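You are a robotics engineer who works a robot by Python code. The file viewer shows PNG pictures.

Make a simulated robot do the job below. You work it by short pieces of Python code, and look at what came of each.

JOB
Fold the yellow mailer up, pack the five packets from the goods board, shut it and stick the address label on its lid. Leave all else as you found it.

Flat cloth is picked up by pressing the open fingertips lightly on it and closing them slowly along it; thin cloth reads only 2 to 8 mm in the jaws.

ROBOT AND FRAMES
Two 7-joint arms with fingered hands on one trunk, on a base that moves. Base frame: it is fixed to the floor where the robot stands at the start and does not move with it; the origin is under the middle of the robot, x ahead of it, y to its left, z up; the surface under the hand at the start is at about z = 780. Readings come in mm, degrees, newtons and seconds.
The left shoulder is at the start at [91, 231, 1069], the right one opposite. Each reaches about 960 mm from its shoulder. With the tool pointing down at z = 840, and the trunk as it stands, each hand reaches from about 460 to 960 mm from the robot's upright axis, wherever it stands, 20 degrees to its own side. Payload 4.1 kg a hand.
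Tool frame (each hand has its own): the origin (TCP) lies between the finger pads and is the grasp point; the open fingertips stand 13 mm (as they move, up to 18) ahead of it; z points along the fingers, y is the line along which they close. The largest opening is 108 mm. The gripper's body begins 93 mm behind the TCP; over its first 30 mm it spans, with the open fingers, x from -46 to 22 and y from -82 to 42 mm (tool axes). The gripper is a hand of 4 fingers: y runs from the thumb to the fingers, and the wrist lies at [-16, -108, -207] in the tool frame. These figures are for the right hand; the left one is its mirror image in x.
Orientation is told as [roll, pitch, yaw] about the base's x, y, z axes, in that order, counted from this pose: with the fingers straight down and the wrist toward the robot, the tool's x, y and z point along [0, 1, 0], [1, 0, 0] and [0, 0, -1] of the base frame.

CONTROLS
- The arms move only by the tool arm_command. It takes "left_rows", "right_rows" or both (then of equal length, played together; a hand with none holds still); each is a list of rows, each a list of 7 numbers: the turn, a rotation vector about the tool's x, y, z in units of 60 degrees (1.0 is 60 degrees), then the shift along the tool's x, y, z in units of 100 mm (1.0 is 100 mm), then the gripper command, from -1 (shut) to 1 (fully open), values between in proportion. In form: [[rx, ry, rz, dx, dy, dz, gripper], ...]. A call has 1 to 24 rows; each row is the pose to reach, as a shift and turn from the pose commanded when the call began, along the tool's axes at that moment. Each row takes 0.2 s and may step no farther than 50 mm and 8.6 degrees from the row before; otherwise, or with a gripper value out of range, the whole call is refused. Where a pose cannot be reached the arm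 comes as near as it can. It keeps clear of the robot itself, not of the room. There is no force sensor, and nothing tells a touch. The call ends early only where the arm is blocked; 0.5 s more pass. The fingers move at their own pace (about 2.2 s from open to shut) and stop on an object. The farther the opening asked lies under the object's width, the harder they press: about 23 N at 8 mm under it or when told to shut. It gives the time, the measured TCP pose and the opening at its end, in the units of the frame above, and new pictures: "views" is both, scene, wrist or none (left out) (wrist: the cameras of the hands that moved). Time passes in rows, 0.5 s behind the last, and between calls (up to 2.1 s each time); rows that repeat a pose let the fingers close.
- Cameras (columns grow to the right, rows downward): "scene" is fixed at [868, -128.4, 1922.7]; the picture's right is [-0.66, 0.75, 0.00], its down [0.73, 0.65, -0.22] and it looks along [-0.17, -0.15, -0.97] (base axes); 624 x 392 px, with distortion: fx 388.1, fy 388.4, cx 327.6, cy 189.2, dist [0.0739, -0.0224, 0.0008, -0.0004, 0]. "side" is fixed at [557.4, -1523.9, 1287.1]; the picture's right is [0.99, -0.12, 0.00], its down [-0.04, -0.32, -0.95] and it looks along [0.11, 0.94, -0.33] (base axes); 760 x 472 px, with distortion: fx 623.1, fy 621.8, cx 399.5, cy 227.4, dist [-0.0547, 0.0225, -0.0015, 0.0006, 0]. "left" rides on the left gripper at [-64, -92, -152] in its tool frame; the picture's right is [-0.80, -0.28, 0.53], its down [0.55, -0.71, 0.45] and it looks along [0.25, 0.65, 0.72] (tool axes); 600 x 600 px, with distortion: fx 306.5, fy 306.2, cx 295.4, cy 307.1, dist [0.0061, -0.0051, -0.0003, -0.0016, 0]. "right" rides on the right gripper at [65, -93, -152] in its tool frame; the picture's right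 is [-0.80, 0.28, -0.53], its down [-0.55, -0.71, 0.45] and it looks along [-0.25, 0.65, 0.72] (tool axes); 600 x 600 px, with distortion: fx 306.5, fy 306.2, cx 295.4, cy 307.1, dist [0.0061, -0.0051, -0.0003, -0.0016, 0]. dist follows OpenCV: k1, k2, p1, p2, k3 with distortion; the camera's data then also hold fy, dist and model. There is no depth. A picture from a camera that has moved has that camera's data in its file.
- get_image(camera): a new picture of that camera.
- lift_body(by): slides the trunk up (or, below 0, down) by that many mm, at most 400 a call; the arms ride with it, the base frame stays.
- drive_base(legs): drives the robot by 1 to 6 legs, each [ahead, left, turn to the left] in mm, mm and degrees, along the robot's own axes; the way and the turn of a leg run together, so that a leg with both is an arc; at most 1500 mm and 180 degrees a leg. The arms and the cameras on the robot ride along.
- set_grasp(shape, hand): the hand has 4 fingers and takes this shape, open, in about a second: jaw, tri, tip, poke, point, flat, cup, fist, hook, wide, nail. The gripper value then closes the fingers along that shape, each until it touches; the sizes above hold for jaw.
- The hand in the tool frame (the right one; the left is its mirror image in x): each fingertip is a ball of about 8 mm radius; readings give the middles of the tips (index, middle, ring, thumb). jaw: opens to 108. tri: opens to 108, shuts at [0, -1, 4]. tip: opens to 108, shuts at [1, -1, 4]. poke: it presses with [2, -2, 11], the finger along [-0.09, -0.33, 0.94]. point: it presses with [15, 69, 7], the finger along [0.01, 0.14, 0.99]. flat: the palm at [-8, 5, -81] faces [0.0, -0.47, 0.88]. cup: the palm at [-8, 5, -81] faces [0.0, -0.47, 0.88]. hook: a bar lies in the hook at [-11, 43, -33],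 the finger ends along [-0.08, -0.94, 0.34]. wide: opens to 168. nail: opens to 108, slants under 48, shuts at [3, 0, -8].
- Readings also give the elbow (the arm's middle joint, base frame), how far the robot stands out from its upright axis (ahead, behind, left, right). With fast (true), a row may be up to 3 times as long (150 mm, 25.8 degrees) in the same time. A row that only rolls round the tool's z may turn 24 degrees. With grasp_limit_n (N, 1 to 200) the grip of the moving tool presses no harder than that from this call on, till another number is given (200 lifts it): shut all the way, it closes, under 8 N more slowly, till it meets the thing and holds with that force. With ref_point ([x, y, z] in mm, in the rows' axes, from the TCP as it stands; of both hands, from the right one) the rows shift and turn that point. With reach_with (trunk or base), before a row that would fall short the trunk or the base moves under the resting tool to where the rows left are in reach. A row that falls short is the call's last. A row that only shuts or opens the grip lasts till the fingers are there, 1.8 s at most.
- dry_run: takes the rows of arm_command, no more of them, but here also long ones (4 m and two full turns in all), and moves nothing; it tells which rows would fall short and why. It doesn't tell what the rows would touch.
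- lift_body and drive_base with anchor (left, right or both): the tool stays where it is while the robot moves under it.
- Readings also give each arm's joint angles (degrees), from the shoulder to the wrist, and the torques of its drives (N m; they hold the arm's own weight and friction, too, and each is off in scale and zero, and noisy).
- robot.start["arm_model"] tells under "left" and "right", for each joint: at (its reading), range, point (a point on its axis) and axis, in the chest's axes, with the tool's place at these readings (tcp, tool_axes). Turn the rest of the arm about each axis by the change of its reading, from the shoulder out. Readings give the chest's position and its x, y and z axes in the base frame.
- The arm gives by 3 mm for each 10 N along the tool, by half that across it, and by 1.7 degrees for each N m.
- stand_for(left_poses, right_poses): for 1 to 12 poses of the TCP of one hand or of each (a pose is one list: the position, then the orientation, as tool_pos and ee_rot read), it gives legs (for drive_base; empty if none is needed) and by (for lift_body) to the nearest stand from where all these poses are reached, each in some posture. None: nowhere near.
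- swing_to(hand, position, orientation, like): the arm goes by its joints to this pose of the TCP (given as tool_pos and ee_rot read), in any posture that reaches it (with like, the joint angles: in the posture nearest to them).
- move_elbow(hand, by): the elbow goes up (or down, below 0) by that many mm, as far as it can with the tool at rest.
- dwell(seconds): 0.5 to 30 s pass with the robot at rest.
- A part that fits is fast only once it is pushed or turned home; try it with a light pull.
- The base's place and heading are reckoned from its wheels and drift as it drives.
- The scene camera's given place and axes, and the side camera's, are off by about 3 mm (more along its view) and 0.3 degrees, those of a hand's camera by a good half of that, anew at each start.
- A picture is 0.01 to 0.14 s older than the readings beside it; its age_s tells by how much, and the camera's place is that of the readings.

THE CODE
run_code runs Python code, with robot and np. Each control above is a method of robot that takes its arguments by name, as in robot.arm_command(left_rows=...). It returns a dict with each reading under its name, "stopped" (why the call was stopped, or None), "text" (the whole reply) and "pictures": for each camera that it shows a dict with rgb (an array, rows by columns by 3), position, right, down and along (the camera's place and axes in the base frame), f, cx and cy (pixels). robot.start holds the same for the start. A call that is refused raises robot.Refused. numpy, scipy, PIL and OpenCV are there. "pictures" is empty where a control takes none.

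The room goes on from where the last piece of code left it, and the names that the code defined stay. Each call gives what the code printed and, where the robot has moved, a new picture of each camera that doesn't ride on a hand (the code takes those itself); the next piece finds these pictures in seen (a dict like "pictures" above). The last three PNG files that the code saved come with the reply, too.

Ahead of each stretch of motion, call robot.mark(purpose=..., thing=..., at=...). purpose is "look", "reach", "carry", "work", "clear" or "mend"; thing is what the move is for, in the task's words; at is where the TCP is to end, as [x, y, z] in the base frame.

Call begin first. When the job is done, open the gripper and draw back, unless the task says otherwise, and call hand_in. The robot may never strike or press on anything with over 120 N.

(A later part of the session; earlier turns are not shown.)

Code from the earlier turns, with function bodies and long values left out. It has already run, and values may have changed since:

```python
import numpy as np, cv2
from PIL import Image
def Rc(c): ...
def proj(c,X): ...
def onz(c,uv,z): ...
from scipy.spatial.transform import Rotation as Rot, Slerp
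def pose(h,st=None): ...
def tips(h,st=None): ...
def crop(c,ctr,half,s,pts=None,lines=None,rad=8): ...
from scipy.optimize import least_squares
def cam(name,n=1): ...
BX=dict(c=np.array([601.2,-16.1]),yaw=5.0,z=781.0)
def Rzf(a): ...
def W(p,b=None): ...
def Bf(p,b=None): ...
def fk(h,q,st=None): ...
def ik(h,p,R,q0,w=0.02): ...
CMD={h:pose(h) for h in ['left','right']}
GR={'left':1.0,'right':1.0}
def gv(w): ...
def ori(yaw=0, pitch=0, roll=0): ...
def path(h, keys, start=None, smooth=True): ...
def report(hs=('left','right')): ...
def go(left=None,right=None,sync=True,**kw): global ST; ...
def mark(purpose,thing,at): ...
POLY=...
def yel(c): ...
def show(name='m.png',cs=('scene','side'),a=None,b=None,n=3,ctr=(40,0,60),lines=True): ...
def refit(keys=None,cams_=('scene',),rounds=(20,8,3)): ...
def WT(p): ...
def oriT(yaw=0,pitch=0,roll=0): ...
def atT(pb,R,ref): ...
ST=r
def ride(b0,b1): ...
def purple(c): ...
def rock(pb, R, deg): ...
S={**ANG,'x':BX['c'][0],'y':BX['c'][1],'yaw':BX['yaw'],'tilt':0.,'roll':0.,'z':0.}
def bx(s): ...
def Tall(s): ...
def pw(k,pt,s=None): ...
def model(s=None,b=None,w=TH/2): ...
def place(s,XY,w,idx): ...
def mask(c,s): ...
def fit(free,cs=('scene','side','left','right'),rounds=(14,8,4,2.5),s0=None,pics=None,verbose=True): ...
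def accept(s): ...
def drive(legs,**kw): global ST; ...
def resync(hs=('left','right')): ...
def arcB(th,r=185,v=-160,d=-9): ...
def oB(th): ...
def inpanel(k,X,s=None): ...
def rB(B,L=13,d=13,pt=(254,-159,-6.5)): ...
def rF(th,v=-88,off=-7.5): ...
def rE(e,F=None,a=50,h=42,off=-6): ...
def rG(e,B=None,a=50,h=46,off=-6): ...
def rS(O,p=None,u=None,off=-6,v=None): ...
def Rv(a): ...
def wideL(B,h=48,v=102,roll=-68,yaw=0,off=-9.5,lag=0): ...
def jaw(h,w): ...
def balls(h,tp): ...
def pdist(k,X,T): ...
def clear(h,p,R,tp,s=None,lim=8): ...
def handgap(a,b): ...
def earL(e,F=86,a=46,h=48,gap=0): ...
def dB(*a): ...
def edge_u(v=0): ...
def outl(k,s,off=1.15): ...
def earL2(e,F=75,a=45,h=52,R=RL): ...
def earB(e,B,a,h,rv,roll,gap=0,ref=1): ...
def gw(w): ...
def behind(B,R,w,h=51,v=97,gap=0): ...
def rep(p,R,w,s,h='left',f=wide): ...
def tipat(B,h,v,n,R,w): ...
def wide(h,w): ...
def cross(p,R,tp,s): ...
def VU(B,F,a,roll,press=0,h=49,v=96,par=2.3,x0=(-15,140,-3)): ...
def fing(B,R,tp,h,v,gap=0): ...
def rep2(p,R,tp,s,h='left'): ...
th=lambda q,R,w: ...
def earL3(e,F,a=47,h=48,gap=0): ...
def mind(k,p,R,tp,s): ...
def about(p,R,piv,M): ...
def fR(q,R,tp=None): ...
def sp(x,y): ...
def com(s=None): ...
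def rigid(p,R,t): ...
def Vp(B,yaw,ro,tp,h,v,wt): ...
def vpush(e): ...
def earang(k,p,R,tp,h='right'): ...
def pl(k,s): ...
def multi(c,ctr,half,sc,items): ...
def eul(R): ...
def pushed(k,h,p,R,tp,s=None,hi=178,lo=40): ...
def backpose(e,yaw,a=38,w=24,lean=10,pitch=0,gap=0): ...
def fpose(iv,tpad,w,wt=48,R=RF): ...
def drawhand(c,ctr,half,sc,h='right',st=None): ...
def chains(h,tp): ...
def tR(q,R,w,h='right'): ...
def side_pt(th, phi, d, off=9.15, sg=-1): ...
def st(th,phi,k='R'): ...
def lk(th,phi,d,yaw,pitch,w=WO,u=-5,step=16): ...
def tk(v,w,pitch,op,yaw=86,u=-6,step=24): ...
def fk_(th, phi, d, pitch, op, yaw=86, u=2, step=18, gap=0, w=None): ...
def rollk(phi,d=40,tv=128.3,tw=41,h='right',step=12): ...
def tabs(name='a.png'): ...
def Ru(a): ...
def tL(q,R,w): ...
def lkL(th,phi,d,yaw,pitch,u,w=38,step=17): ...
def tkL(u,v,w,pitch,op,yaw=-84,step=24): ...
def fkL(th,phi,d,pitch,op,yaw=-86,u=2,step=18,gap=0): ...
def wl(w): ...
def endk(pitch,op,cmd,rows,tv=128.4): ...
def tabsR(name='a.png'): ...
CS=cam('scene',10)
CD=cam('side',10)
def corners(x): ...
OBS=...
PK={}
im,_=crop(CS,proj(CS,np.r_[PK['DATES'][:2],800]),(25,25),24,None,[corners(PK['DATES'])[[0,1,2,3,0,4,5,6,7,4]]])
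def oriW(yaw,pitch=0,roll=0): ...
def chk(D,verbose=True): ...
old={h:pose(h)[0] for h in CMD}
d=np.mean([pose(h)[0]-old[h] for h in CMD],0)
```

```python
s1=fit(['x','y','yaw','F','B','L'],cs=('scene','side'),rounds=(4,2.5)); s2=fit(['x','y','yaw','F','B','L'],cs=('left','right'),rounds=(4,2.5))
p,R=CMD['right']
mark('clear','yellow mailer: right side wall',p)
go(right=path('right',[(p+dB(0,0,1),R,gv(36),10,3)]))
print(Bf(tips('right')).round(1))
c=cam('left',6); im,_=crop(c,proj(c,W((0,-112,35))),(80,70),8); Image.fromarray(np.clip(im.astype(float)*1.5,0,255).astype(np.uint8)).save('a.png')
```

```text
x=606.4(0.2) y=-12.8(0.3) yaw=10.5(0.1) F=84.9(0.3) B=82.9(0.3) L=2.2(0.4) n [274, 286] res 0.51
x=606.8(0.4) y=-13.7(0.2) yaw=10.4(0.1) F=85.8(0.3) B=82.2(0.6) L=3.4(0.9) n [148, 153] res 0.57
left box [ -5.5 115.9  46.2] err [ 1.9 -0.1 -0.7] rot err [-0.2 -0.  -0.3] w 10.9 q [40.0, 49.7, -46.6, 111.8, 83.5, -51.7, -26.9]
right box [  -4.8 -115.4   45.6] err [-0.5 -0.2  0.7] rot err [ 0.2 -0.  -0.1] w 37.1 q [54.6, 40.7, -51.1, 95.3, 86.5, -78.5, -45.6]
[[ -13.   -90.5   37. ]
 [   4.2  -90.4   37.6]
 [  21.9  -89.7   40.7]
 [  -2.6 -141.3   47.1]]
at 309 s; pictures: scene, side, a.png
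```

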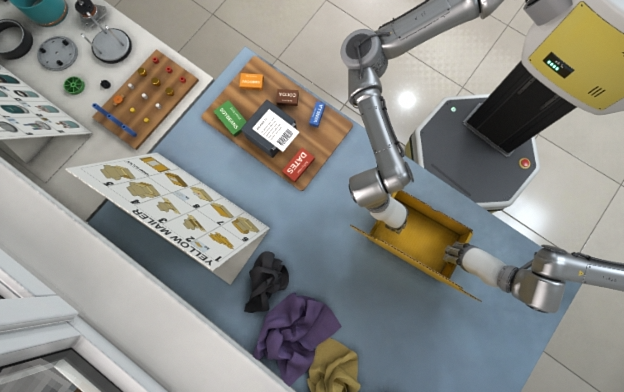

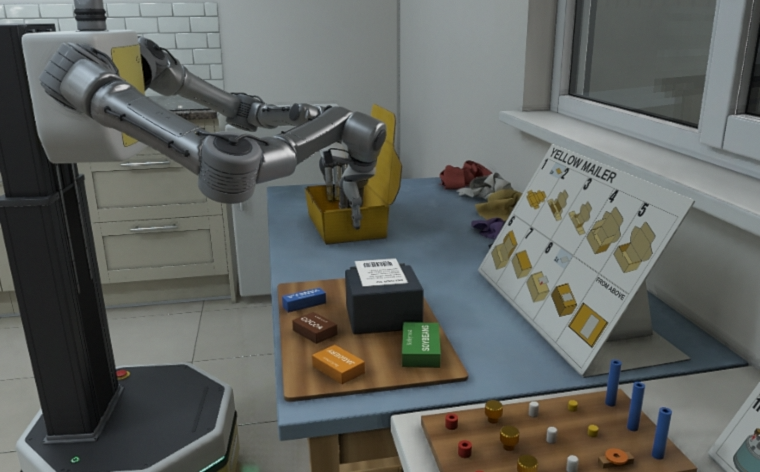

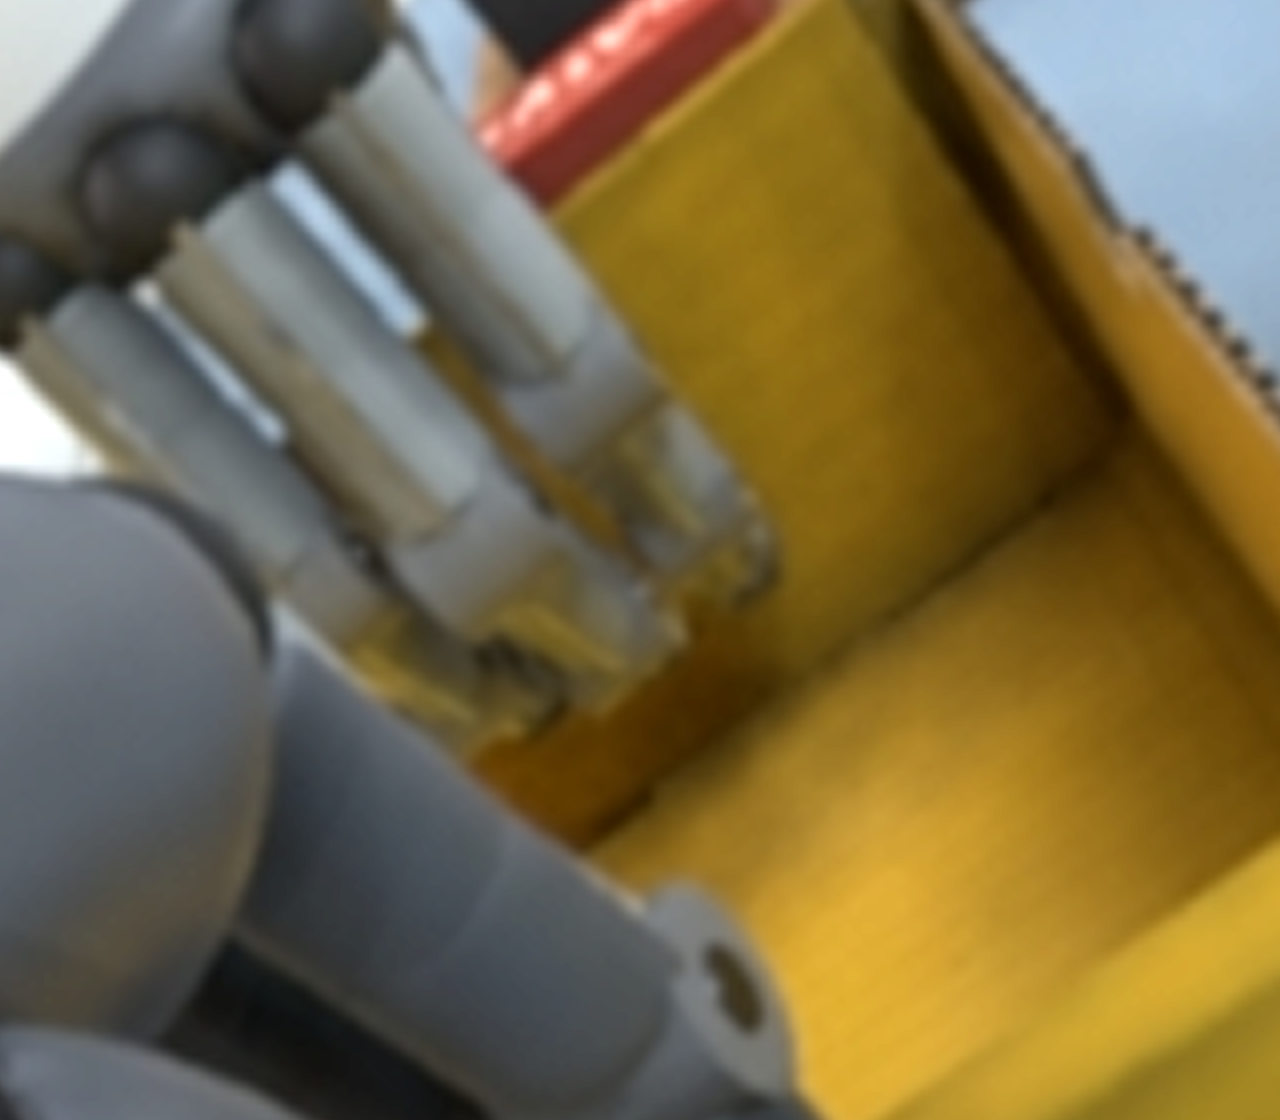

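```python
def curve(pts,rad):
    pts=[np.asarray(p,float) for p in pts]; out=[pts[0]]
    for i in range(1,len(pts)-1):
        a,b,c=pts[i-1:i+2]; r=rad[i-1] if np.ndim(rad) else rad; r1,r2=(r,r) if np.isscalar(r) else r
        la,lc=np.linalg.norm(a-b),np.linalg.norm(c-b); r1=min(r1,la*(1 if i==1 else .5)); r2=min(r2,lc*(1 if i==len(pts)-2 else .5))
        s=b+(a-b)/la*r1; e=b+(c-b)/lc*r2
        out+=list(np.linspace(out[-1],s,30)[1:]); out+=[(1-t)**2*s+2*t*(1-t)*b+t*t*e for t in np.linspace(0,1,30)[1:]]
    out+=list(np.linspace(out[-1],pts[-1],30)[1:]); return np.array(out)
def flow(pts,rad,Ra,Rb,ga,gb,rot=(40,70),grip=(40,70),v=(18,46,9),Rmid=None):
    # a rounded path; the hand turns (and the fingers move) between rot[0] mm after the start and rot[1] mm before the end
    C=curve(pts,rad); s=np.r_[0,np.cumsum(np.linalg.norm(np.diff(C,axis=0),axis=1))]; L=s[-1]; ss=np.linspace(0,L,600)
    P=np.array([np.interp(ss,s,C[:,i]) for i in range(3)]).T
    fr=np.clip((ss-rot[0])/max(L-sum(rot),1),0,1); fg=np.clip((ss-grip[0])/max(L-sum(grip),1),0,1)
    sl=Slerp([0,1],Rot.from_matrix([Ra,Rb])) if Rmid is None else Slerp([0]+[m[0] for m in Rmid]+[1],Rot.from_matrix([Ra]+[m[1] for m in Rmid]+[Rb]))
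    Q=sl(fr); da=np.degrees((Q[:-1].inv()*Q[1:]).magnitude())
    sp=np.minimum(v[1],np.minimum(np.sqrt(v[0]**2+2*11*ss),np.sqrt(v[2]**2+2*7*(L-ss))))
    T=np.r_[0,np.cumsum(np.maximum(np.maximum(np.diff(ss)/sp[1:],da/7.8),np.abs(np.diff(fg))*abs(gb-ga)/0.19))]
    n=int(np.ceil(T[-1])); sk=np.interp(np.linspace(0,T[-1],n+1)[1:],T,ss)
    return [(np.array([np.interp(x,ss,P[:,i]) for i in range(3)]),sl(float(np.interp(x,ss,fr))).as_matrix(),float(ga+(gb-ga)*np.interp(x,ss,fg))) for x in sk]
def bdist(X,x):
    q=(X-[x[0],x[1],(x[5]+x[6])/2])@Rzf(x[2]); d=np.abs(q)-[x[3]/2,x[4]/2,(x[5]-x[6])/2]
    return np.linalg.norm(np.maximum(d,0),axis=1)+np.minimum(d.max(1),0)
OB={k:v.copy() for k,v in PK.items()}; OB['label'][5:]=[863.7,862]; OB['bar']=np.array([646,-490,3.8,108,8,862,850.]); OB['board']=np.array([607,-561,5,266,396,788.6,781.])
def surf(x):
    C=corners(x); E=[(0,1),(1,2),(2,3),(3,0),(4,5),(5,6),(6,7),(7,4)]; return np.concatenate([np.linspace(C[a],C[b],9) for a,b in E])
def check(seq,h='right',held=None,skip=(),lim=10,ob=None,s=None,other=True):
    ob=ob or OB; oh='left' if h=='right' else 'right'; OH=(*pose(oh),ST[oh+'_fingertips']); Po,Ro,_=balls(oh,OH[2]); Xo=Po@OH[1].T+OH[0]; best={}; T=Tall({**S,**(s or {})})
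    def put(k,d,i,n):
        if d<lim and (k not in best or d<best[k][0]): best[k]=(round(float(d),1),i,n)
    fine=[]; prev=seq[0]
    for i,k in enumerate(seq):
        fine.append((i-.5,(prev[0]+k[0])/2,k[1],k[2])); fine.append((i,*k)); prev=k
    for i,p,R,g in fine:
        w=held[1] if held else (g+1)*(54 if h=='right' else 84); P,Rr,N=balls(h,jaw(h,w) if w<=108 else wide(h,w)); X=P@R.T+p
        if held: X=np.r_[X,held[0]@R.T+p]; Rr=np.r_[Rr,np.zeros(len(held[0]))]; N=N+['packet']*len(held[0])
        for k in ob:
            if k in skip: continue
            d=bdist(X,ob[k])-Rr; j=d.argmin(); put(k,d[j],i,N[j])
        for k in POLY:
            if k in skip: continue
            d=pdist(k,X,T)-Rr; j=d.argmin(); put(k,d[j],i,N[j])
        if other: d=np.linalg.norm(X[:,None]-Xo[None],axis=2)-Rr[:,None]-Ro[None]; j=d.min(1).argmin(); put(oh,d.min(),i,N[j])
    return best
# name: (closing yaw in the world, width, TCP offset along tool x, place u, place v, height of what it lies on)
GP={'SOYBEANS':(-8.4,57,8,0,10,2.3),'DATES':(1,92,7,-2,-68,2.3),'JAGGERY':(38.7,44,5,0,23,25.8),'VANILLA':(24.9,75,1,0,-28,25.8),'COCOA':(-50.6,63,7,-2,-70,24.3)}
ZG=15.5; ZC=905
def grasp(k):
    yw,w,ox=GP[k][:3]; R=oriW(yw); return np.r_[PK[k][:2],788.5+ZG]+ox*R[:,0],R
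def placing(k):
    yw,w,ox,u,v,z=GP[k]; R=ori(0); return W((u,v,z+ZG+0.8))+ox*R[:,0],R
def opn(k): return gv(min(108,GP[k][1]+20))
def reach_path(k,p0,Ra,g0,first=False):
    p,R=grasp(k); up=np.r_[p0[:2],ZC-8]
    via=[W((-18,-190,0))+[0,0,ZC-781-8]] if not first else []
    return flow([p0,up]+via+[np.r_[p[:2],ZC-8],p],[(30,60)]+[(60,100)]*len(via)+[(70,35) if k in('SOYBEANS','DATES','JAGGERY') else (90,60)],Ra,R,g0,opn(k),rot=(70,80),grip=(90,120))
def carry_path(k,p0,Ra):
    p,R=placing(k); g=gv(GP[k][1]-12); top=np.r_[p[:2],ZC-8]+dB(0,-9 if k in('SOYBEANS','JAGGERY') else 0,0)
    return flow([p0,np.r_[p0[:2],ZC],W((-18,-190,0))+[0,0,ZC-781],top,p],[(35,60),(100,50),(45,25)],Ra,R,g,g,rot=(70,120),v=(14,46,7))
ob={k:v.copy() for k,v in OB.items()}; cur=(*CMD['right'],GR['right'])
for n,k in enumerate(GP):
    s=reach_path(k,*cur,first=n==0); print(k,'reach',len(s),check(s,ob=ob))
    p,R=grasp(k); rel=(surf(ob.pop(k))-p)@R
    s=carry_path(k,p,R); print('   carry',len(s),check(s,held=(rel,GP[k][1]),ob=ob,skip=('board',)))
    p2,R2=placing(k); x=PK[k].copy(); x[:2]=W((GP[k][3],GP[k][4],0))[:2]; x[2]+=BX['yaw']-GP[k][0]; x[5:]+=781+GP[k][5]-788.5; ob[k]=x
    cur=(p2,R2,gv(GP[k][1]+8))
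```

```text
SOYBEANS reach 21 {'iR': (9.2, 0.5, 'index3.0'), 'SOYBEANS': (9.2, 20, 'thumb2.5'), 'board': (3.5, 20, 'middle3.0')}
   carry 22 {'floor': (0.9, 21, 'packet')}
DATES reach 16 {'SOYBEANS': (8.5, 0, 'index3.0'), 'DATES': (3.8, 15, 'thumb2.3'), 'board': (4.7, 15, 'middle3.0')}
   carry 15 {'iR': (8.0, 14, 'ring0.7'), 'SOYBEANS': (5.3, 12.5, 'packet'), 'sR': (9.1, 13.5, 'ring0.7'), 'floor': (0.3, 14, 'packet'), 'B': (8.9, 14, 'middle2.0')}
JAGGERY reach 21 {'DATES': (8.9, -0.5, 'index3.0'), 'F': (8.4, -0.5, 'thumb3.0'), 'B': (8.8, 0, 'middle2.0'), 'sR': (9.6, 0, 'ring1.2'), 'iR': (8.5, 0, 'ring1.2'), 'JAGGERY': (9.4, 20, 'index3.0'), 'board': (3.5, 20, 'middle3.0')}
   carry 23 {'SOYBEANS': (0.9, 22, 'packet')}
VANILLA reach 17 {'bar': (7.2, 14.5, 'ring1.3'), 'disp': (8.4, 16, 'ring1.0'), 'VANILLA': (7.9, 16, 'thumb2.5'), 'board': (3.5, 16, 'middle3.0')}
   carry 17 {'JAGGERY': (3.1, 14.5, 'packet'), 'SOYBEANS': (0.7, 16, 'packet'), 'DATES': (3.1, 16, 'packet')}
COCOA reach 18 {'COCOA': (9.0, 17, 'thumb2.7'), 'board': (3.5, 17, 'middle3.0')}
   carry 18 {'VANILLA': (4.3, 17, 'index2.7'), 'sR': (7.3, 17, 'ring1.0'), 'iR': (6.3, 17, 'ring1.0'), 'DATES': (0.1, 17, 'packet'), 'SOYBEANS': (9.3, 17, 'packet'), 'eBR': (9.8, 17, 'ring1.0')}
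at 309 s; pictures: none, as the robot has not moved
```

```python
k='SOYBEANS'; s=reach_path(k,*CMD['right'],GR['right'],first=True)
print([round(x[0][2]) for x in s])
n=max(i for i,x in enumerate(s) if x[0][2]>845)+1
mark('reach','soybeans packet',s[-1][0]); go(right=s[:n],grasp_limit_n=10); rest=s[n:]
def wire(x): C=corners(x); return [C[[0,1,2,3,0]],C[[4,5,6,7,4]]]+[C[[i,i+4]] for i in range(4)]
def pkview(ks,name='m.png',cs=('right','side','scene')):
    ims=[]; L=sum([wire(OB[k]) for k in ks],[]); ctr=np.r_[OB[ks[0]][:2],810]
    for nm in cs:
        c=cam(nm,3); half={'right':150,'left':150,'side':50,'scene':35}[nm]
        ims.append(cv2.resize(crop(c,proj(c,ctr),(half,half),700/2/half,tips('right'),L)[0],(700,700)))
    Image.fromarray(np.hstack(ims)).save(name)
pkview(['SOYBEANS','JAGGERY','disp'])
```

```text
[848, 880, 896, 897, 897, 897, 897, 897, 897, 897, 897, 897, 897, 897, 897, 895, 884, 857, 833, 815, 804]
left box [ -6.7 115.8  45.4] err [ 0.6 -0.2 -1.5] rot err [-0.1 -0.1 -0.3] w 9.7 q [39.9, 49.6, -46.7, 111.6, 83.5, -51.7, -27.2]
right box [ -25.3 -651.6   78.5] err [0.8 1.7 2.1] rot err [ 0.1 -0.   0.2] w 76.1 q [37.6, 66.8, -32.4, 66.5, 67.7, -51.4, 10.4]
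at 314 s; pictures: scene, side
```

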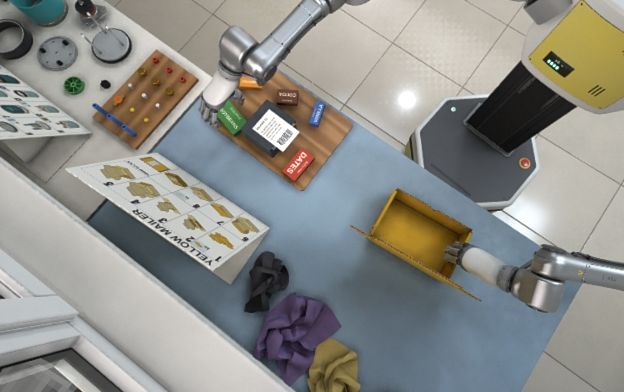

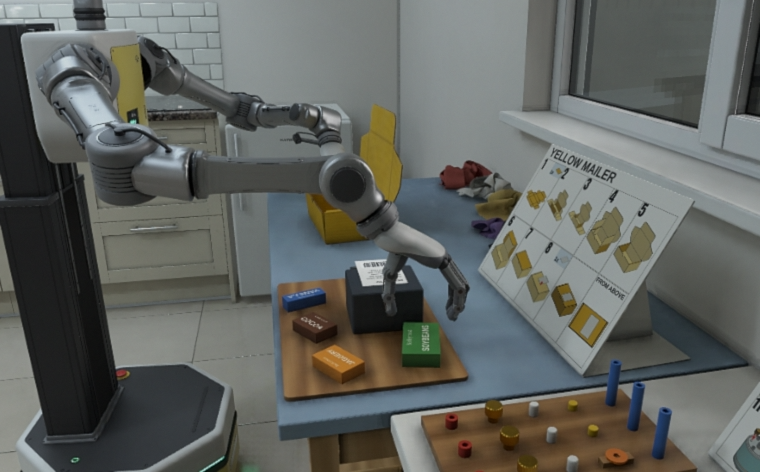

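```python
def pkview(ks,name='m.png',cs=('right','side','scene')):
    ims=[]; L=sum([wire(OB[k]) for k in ks],[]); ctr=np.r_[OB[ks[0]][:2],810]
    for nm in cs:
        c=cam(nm,3); half={'right':160,'left':160,'side':50,'scene':32}[nm]
        ims.append(cv2.resize(crop(c,proj(c,ctr),(half,half),640/2/half,tips('right'),L)[0],(640,640)))
    Image.fromarray(np.hstack(ims)).save(name)
pkview(['SOYBEANS','JAGGERY','disp','label'])
```

```text
at 314 s; pictures: m.png
```

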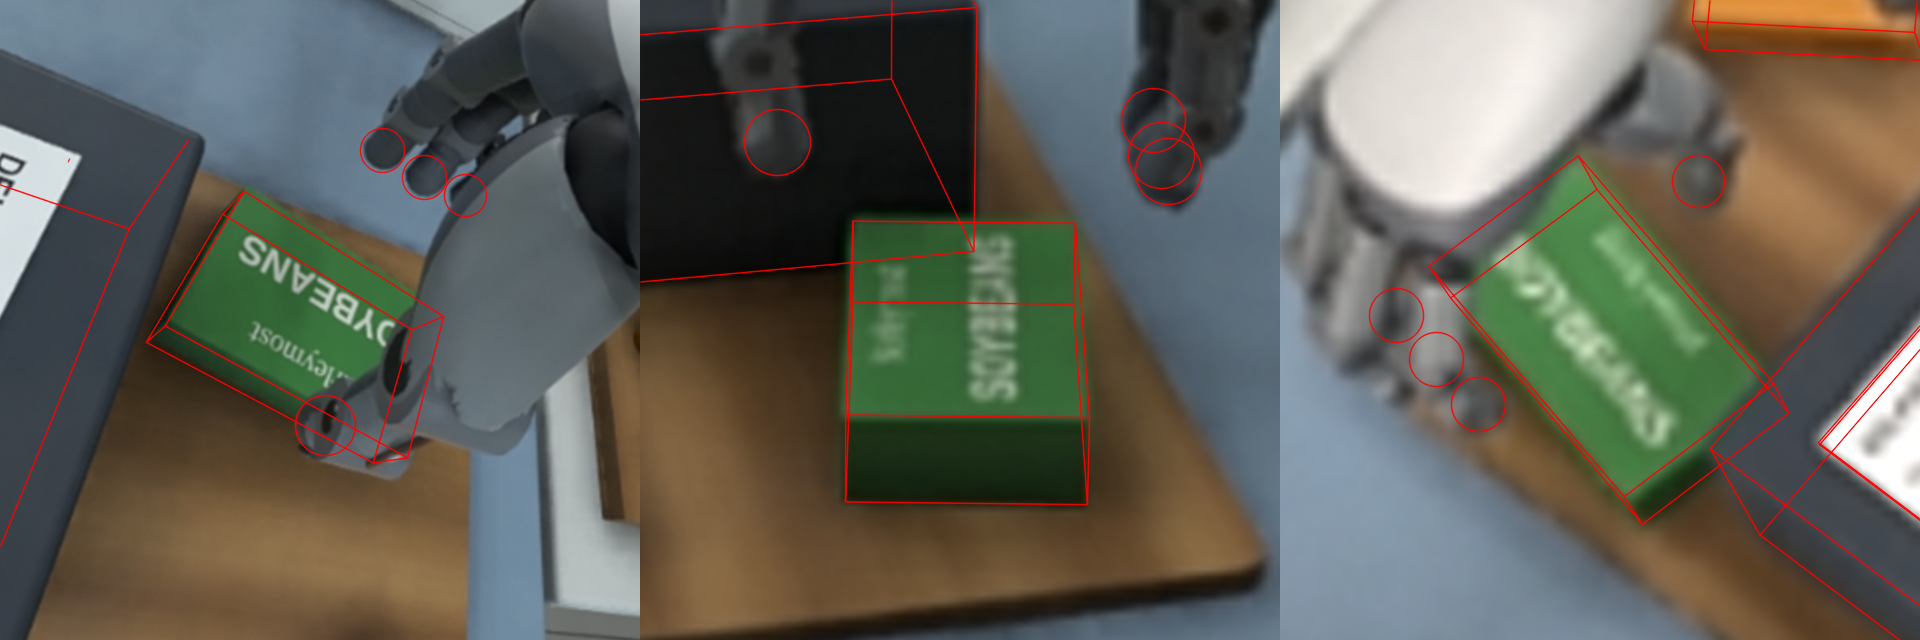

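```python
def grip(k,rest):
    g=gv(GP[k][1]-14); ok=go(right=rest+[(rest[-1][0],rest[-1][1],g)])
    t=np.array(ST['right_fingertips']); print(k,'tips',t.tolist()); GR['right']=g
    return ok and abs(ST['right_gripper_width']-GP[k][1])<7
def carry(k):
    p,R=CMD['right']; s=carry_path(k,p,R); s=[(a,b,GR['right']) for a,b,_ in s]
    mark('carry',k.lower()+' packet',s[-1][0]); return go(right=s)
def boxview(name='m.png',L=None):
    ims=[]
    for nm,half in [('scene',55),('left',200),('right',220)]:
        c=cam(nm,3); ims.append(cv2.resize(crop(c,proj(c,W((0,-10,20))),(half,half),640/2/half,None,L)[0],(640,640)))
    Image.fromarray(np.hstack(ims)).save(name)
def placed(k):
    x=PK[k].copy(); x[:2]=W((GP[k][3],GP[k][4],0))[:2]; x[2]+=BX['yaw']-GP[k][0]; x[5:]+=781+GP[k][5]-788.5; return x
if grip(k,rest):
    carry(k); OB[k]=placed(k); boxview(L=wire(OB[k]))
else: pkview([k])
```

```text
left box [ -6.6 115.9  45.3] err [ 0.8 -0.1 -1.6] rot err [-0.1 -0.1 -0.3] w 9.7 q [39.9, 49.6, -46.7, 111.6, 83.5, -51.7, -27.2]
right box [ -24.6 -652.8   22.1] err [ 1.5  0.6 -0.9] rot err [0.1 0.1 0.2] w 54.1 q [36.4, 62.4, -33.1, 60.8, 66.8, -46.8, 7.3]
SOYBEANS tips [[8.2, 35.1, 4.5], [-9.8, 34.7, 3.8], [-26.9, 34.7, -0.7], [-2.9, -35.6, 2.6]]
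left box [ -5.  116.6  45.8] err [ 2.3  0.7 -1.1] rot err [-0.2 -0.1 -0.3] w 10.3 q [40.0, 49.7, -46.6, 111.7, 83.5, -51.8, -27.0]
right box [-0.5 19.5 19.8] err [-0.5  1.5  1.2] rot err [0.1 0.3 0.1] w 52.4 q [46.6, 25.5, -64.7, 108.0, 18.5, -84.5, 69.9]
at 321 s; pictures: scene, side, m.png
```

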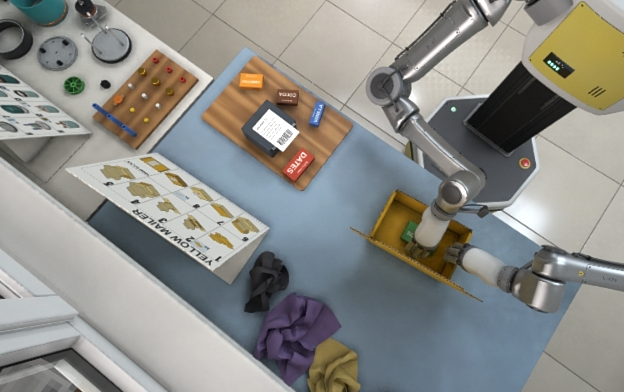

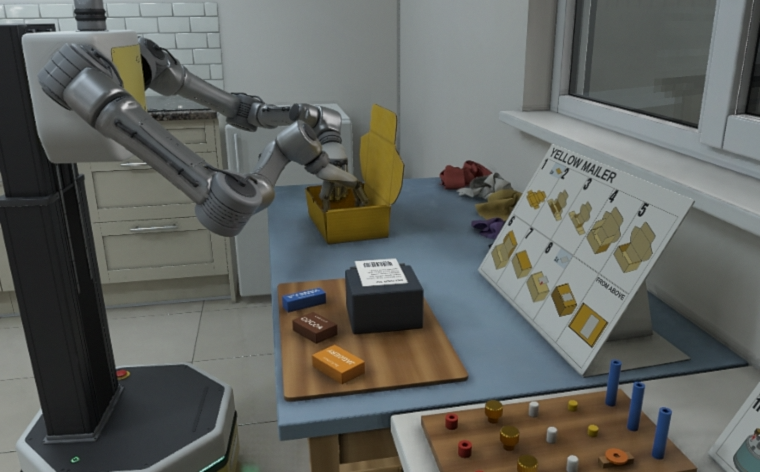

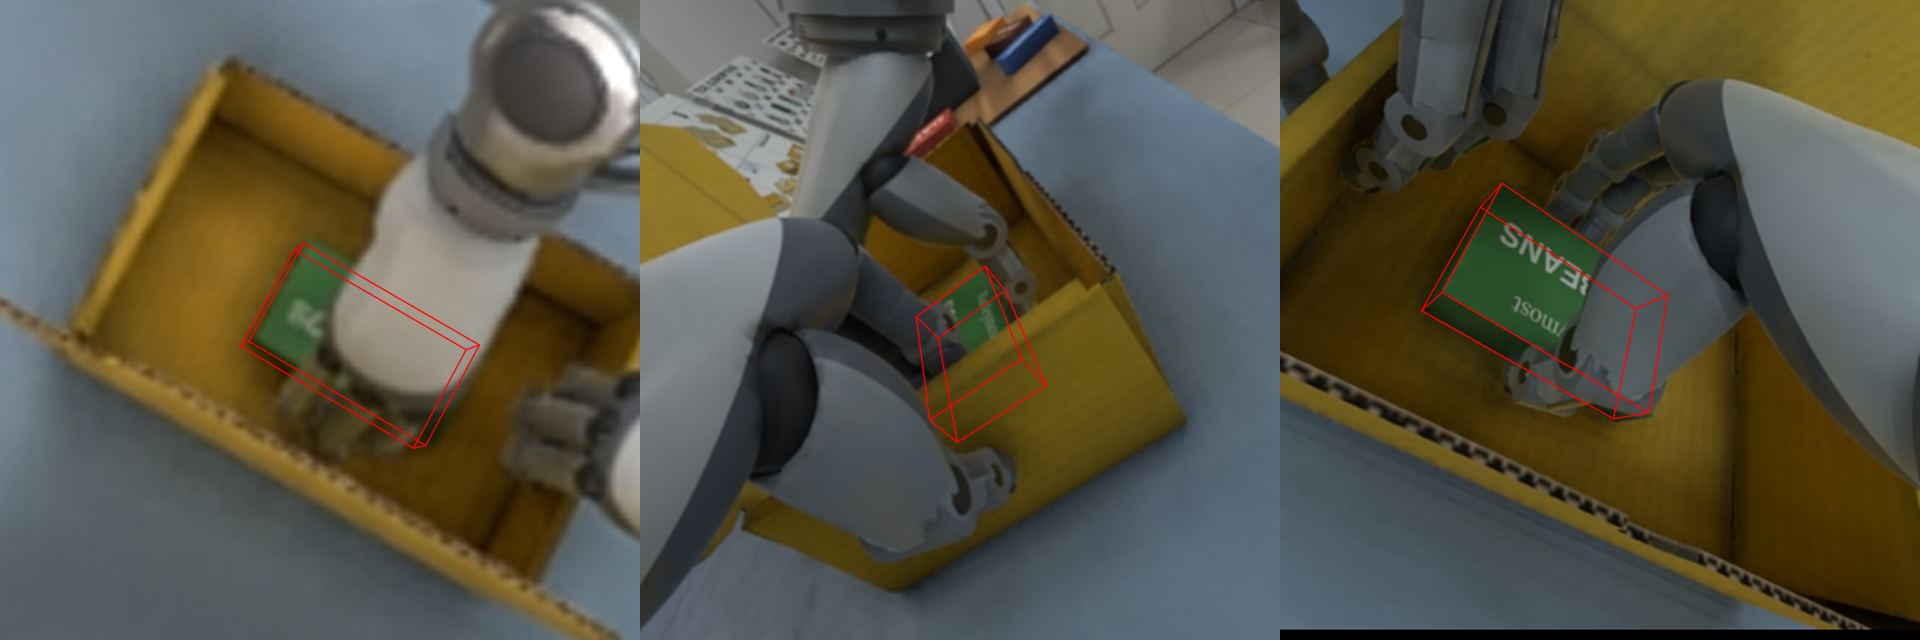

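```python
def release(k,dz=0):
    p,R=CMD['right']; g=gv(GP[k][1]+9); rows=[(p-[0,0,dz],R,GR['right'])] if dz else []
    mark('clear',k.lower()+' packet',p-[0,0,dz]); go(right=rows+[(p-[0,0,dz],R,g)])
def placing(k):
    yw,w,ox,u,v,z=GP[k]; R=ori(0); return W((u,v,z+ZG-1.4))+ox*R[:,0],R
def reach(k,stop=None):
    s=reach_path(k,*CMD['right'],GR['right']); print(check(s))
    n=max(i for i,x in enumerate(s) if x[0][2]>stop)+1 if stop else len(s)
    mark('reach',k.lower()+' packet',s[-1][0])
    if stop: go(right=s[:n]); return s[n:]
    return s
release(k,2.3)
k='DATES'; rest=reach(k,840); pkview(['DATES','label'],cs=('right','scene','left'))
boxview('a.png',wire(OB['SOYBEANS']))
```

```text
left box [ -5.2 116.5  45.7] err [ 2.2  0.6 -1.2] rot err [-0.2 -0.1 -0.4] w 9.8 q [40.0, 49.7, -46.6, 111.7, 83.5, -51.8, -27.0]
right box [-0.4 18.1 17.1] err [-0.4  0.1  0.8] rot err [-0.1 -0.1  0.1] w 66.8 q [46.4, 25.5, -65.0, 107.7, 17.9, -84.4, 69.8]
{'SOYBEANS': (7.4, 0, 'index3.0'), 'DATES': (3.8, 15, 'thumb2.3'), 'board': (4.7, 15, 'middle3.0')}
left box [ -5.7 115.1  45.1] err [ 1.6 -0.8 -1.8] rot err [-0.1 -0.1 -0.3] w 8.8 q [40.0, 49.7, -46.6, 111.7, 83.5, -51.8, -26.9]
right box [  -5.9 -397.5   78.2] err [1.6 0.3 0.8] rot err [-0.1  0.2 -0.1] w 104.3 q [32.7, 63.3, -37.2, 104.5, 45.4, -62.6, 42.7]
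at 328 s; pictures: scene, side, m.png, a.png
```

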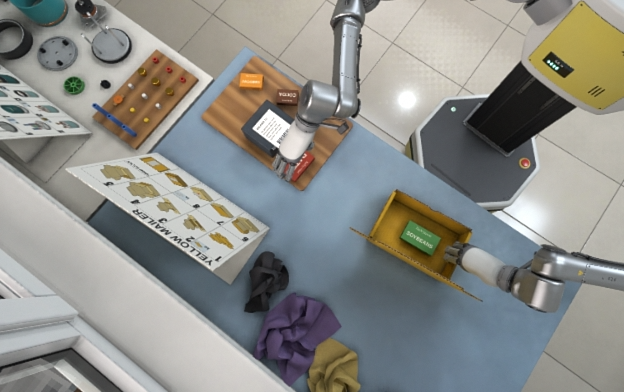

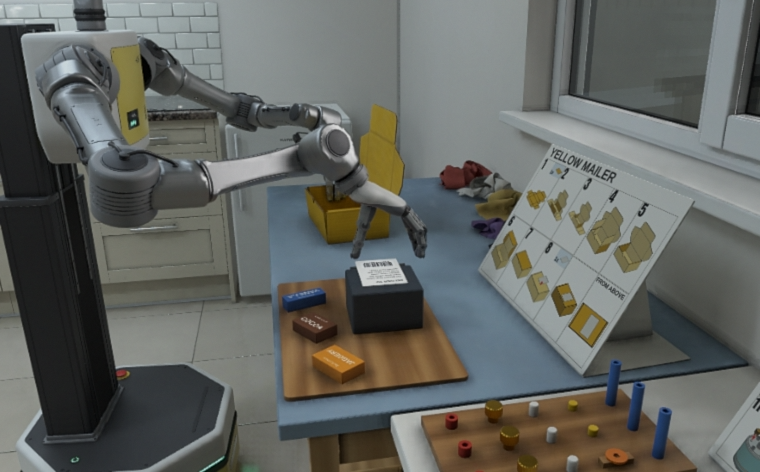

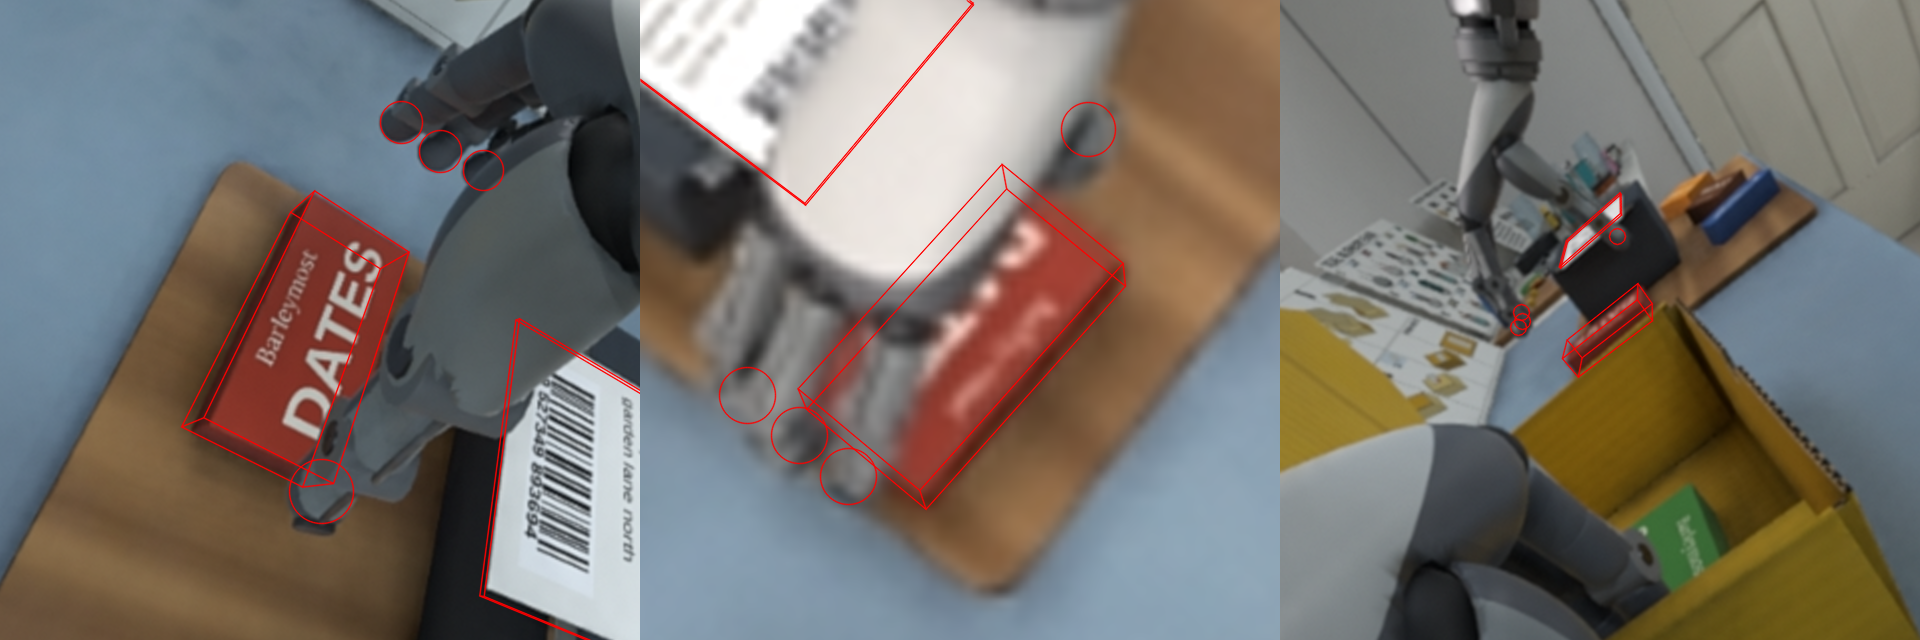

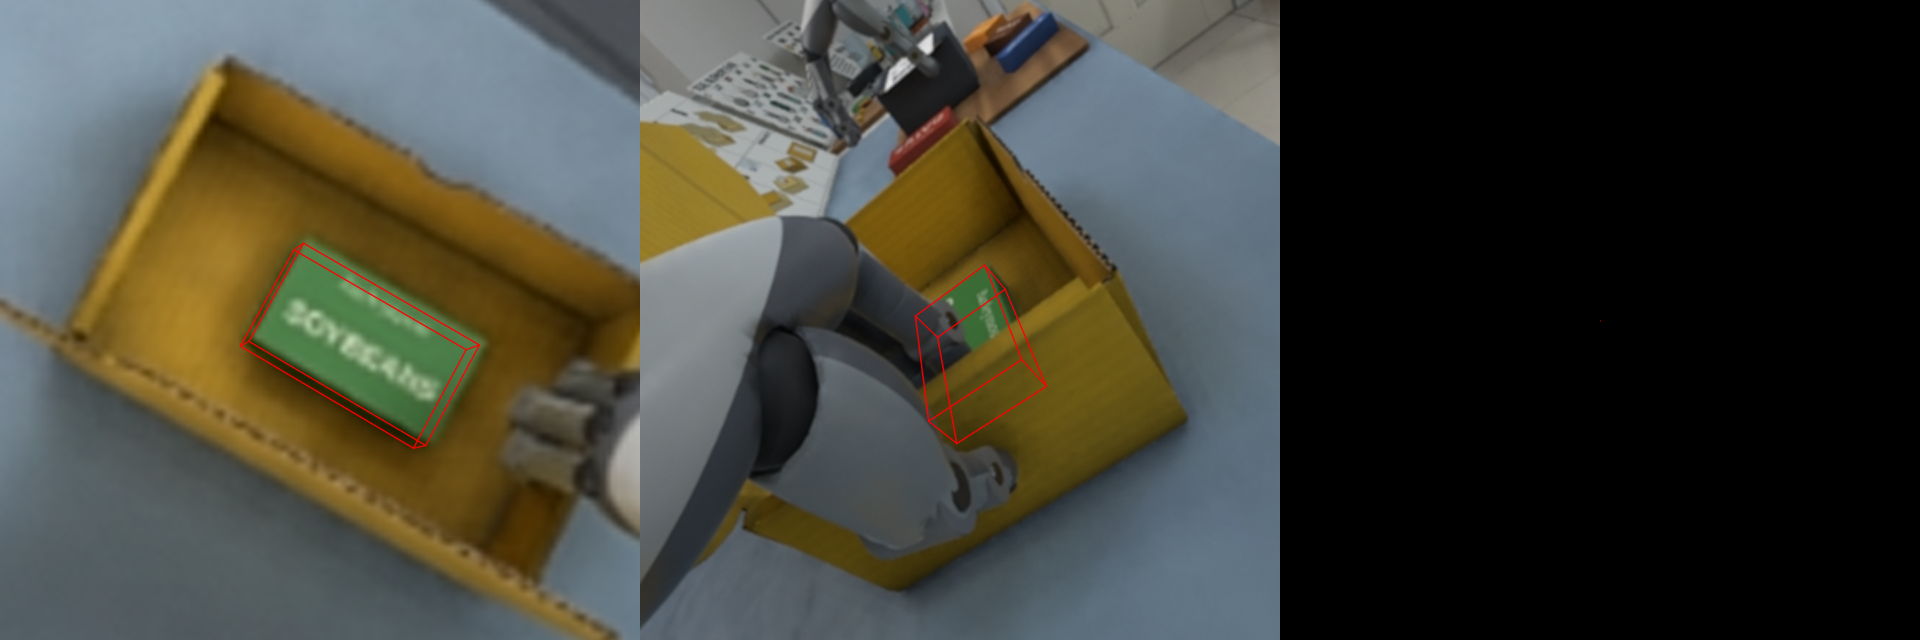

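```python
CLAB=cam('right',4)
rest=[(p+[-2.5,0,0],R,g) for p,R,g in rest]
if grip(k,rest):
    carry(k); OB[k]=placed(k); boxview(L=wire(OB[k]))
else: pkview([k])
```

```text
left box [ -5.7 115.1  45.1] err [ 1.6 -0.8 -1.8] rot err [-0.1 -0.1 -0.3] w 9.5 q [40.1, 49.7, -46.6, 111.7, 83.5, -51.8, -27.0]
right box [  -9.8 -397.2   22.5] err [ 0.1  0.2 -0.5] rot err [-0.   0.2 -0.1] w 92.5 q [29.2, 60.0, -38.7, 101.1, 40.5, -58.2, 42.6]
DATES tips [[8.8, 52.9, 4.6], [-10.1, 54.2, 3.9], [-28.3, 54.0, 0.5], [-5.7, -52.8, 3.8]]
left box [ -5.5 116.2  44.8] err [ 1.8  0.2 -2.1] rot err [-0.2 -0.1 -0.3] w 9.4 q [40.1, 49.7, -46.6, 111.7, 83.5, -51.8, -26.9]
right box [ -2.4 -59.5  16.8] err [-0.4  1.5  0.4] rot err [0.1 0.  0.2] w 90.9 q [42.1, 34.4, -59.9, 111.8, 20.5, -80.0, 64.3]
at 334 s; pictures: scene, side, m.png
```

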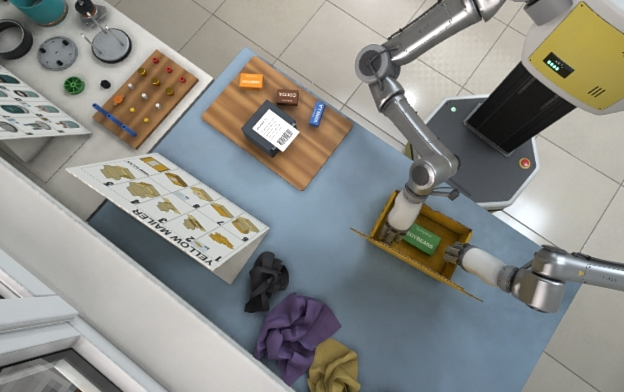

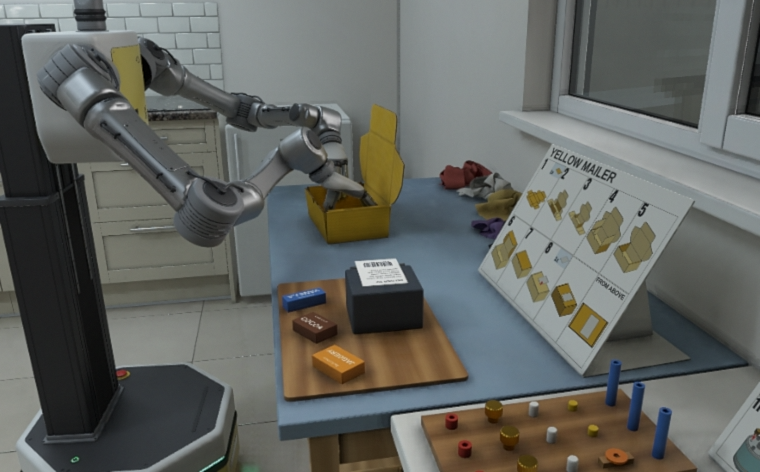

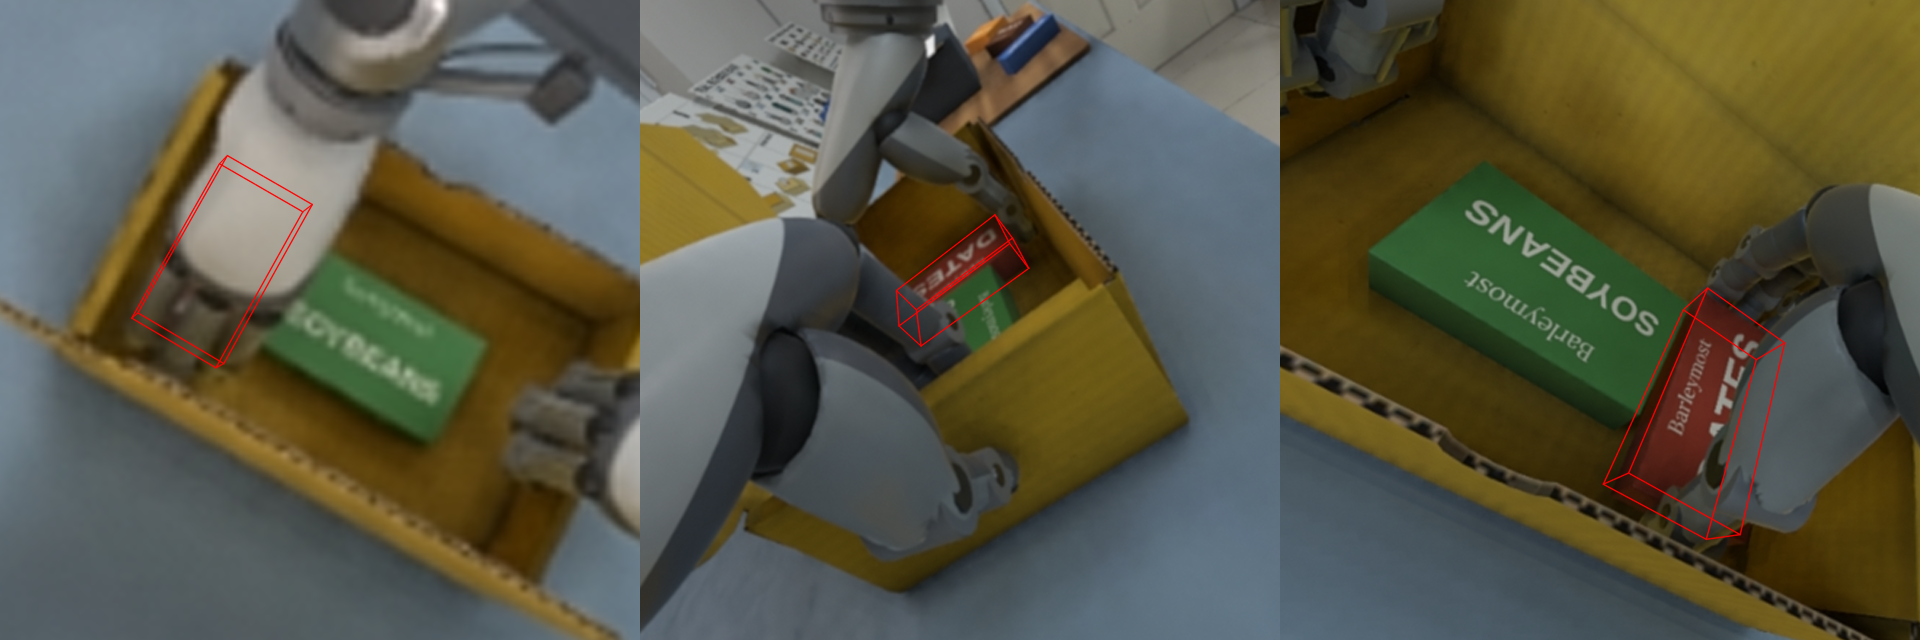

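```python
GP['DATES']=(1,91,7,-2,-68,2.3); release(k)
k='JAGGERY'; rest=reach(k)
if grip(k,rest):
    pkview([k,'COCOA'],'a.png'); carry(k); OB[k]=placed(k); boxview(L=wire(OB[k]))
else: pkview([k])
```

```text
left box [ -5.4 116.1  44.8] err [ 1.9  0.1 -2.1] rot err [-0.2 -0.1 -0.3] w 9.4 q [40.1, 49.7, -46.6, 111.7, 83.5, -51.8, -26.9]
right box [ -2.7 -61.6  16.6] err [-0.7 -0.6  0.2] rot err [0.1 0.  0. ] w 100.3 q [42.1, 34.3, -59.9, 111.6, 20.3, -80.2, 64.5]
{'DATES': (7.4, 0, 'index3.0'), 'F': (8.3, 0, 'thumb3.0'), 'B': (8.5, 0, 'middle2.0'), 'sR': (9.4, 0, 'ring1.0'), 'iR': (8.4, -0.5, 'ring1.2'), 'JAGGERY': (9.4, 20, 'index3.0'), 'board': (3.5, 20, 'middle3.0')}
left box [ -5.7 115.1  46.1] err [ 1.6 -0.8 -0.8] rot err [-0.1 -0.1 -0.3] w 9.9 q [39.9, 49.6, -46.7, 111.4, 83.5, -51.6, -27.3]
right box [-167.4 -671.9   24.4] err [-0.4 -1.   1.4] rot err [ 0.1  0.2 -0. ] w 39.5 q [29.6, 71.1, -23.5, 51.3, 109.4, -68.7, -68.4]
JAGGERY tips [[9.2, 27.4, 3.9], [-9.3, 27.2, 3.6], [-27.6, 27.0, 0.0], [-2.2, -29.6, 3.1]]
left box [ -5.2 116.7  45.2] err [ 2.1  0.8 -1.7] rot err [-0.2 -0.1 -0.3] w 10.0 q [40.0, 49.7, -46.6, 111.7, 83.5, -51.8, -27.0]
right box [-1.7 27.9 40.5] err [-1.7 -0.1  0.6] rot err [0.2 0.1 0.2] w 39.2 q [49.3, 25.7, -65.1, 109.9, 20.7, -87.1, 71.3]
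at 348 s; pictures: scene, side, a.png, m.png
```

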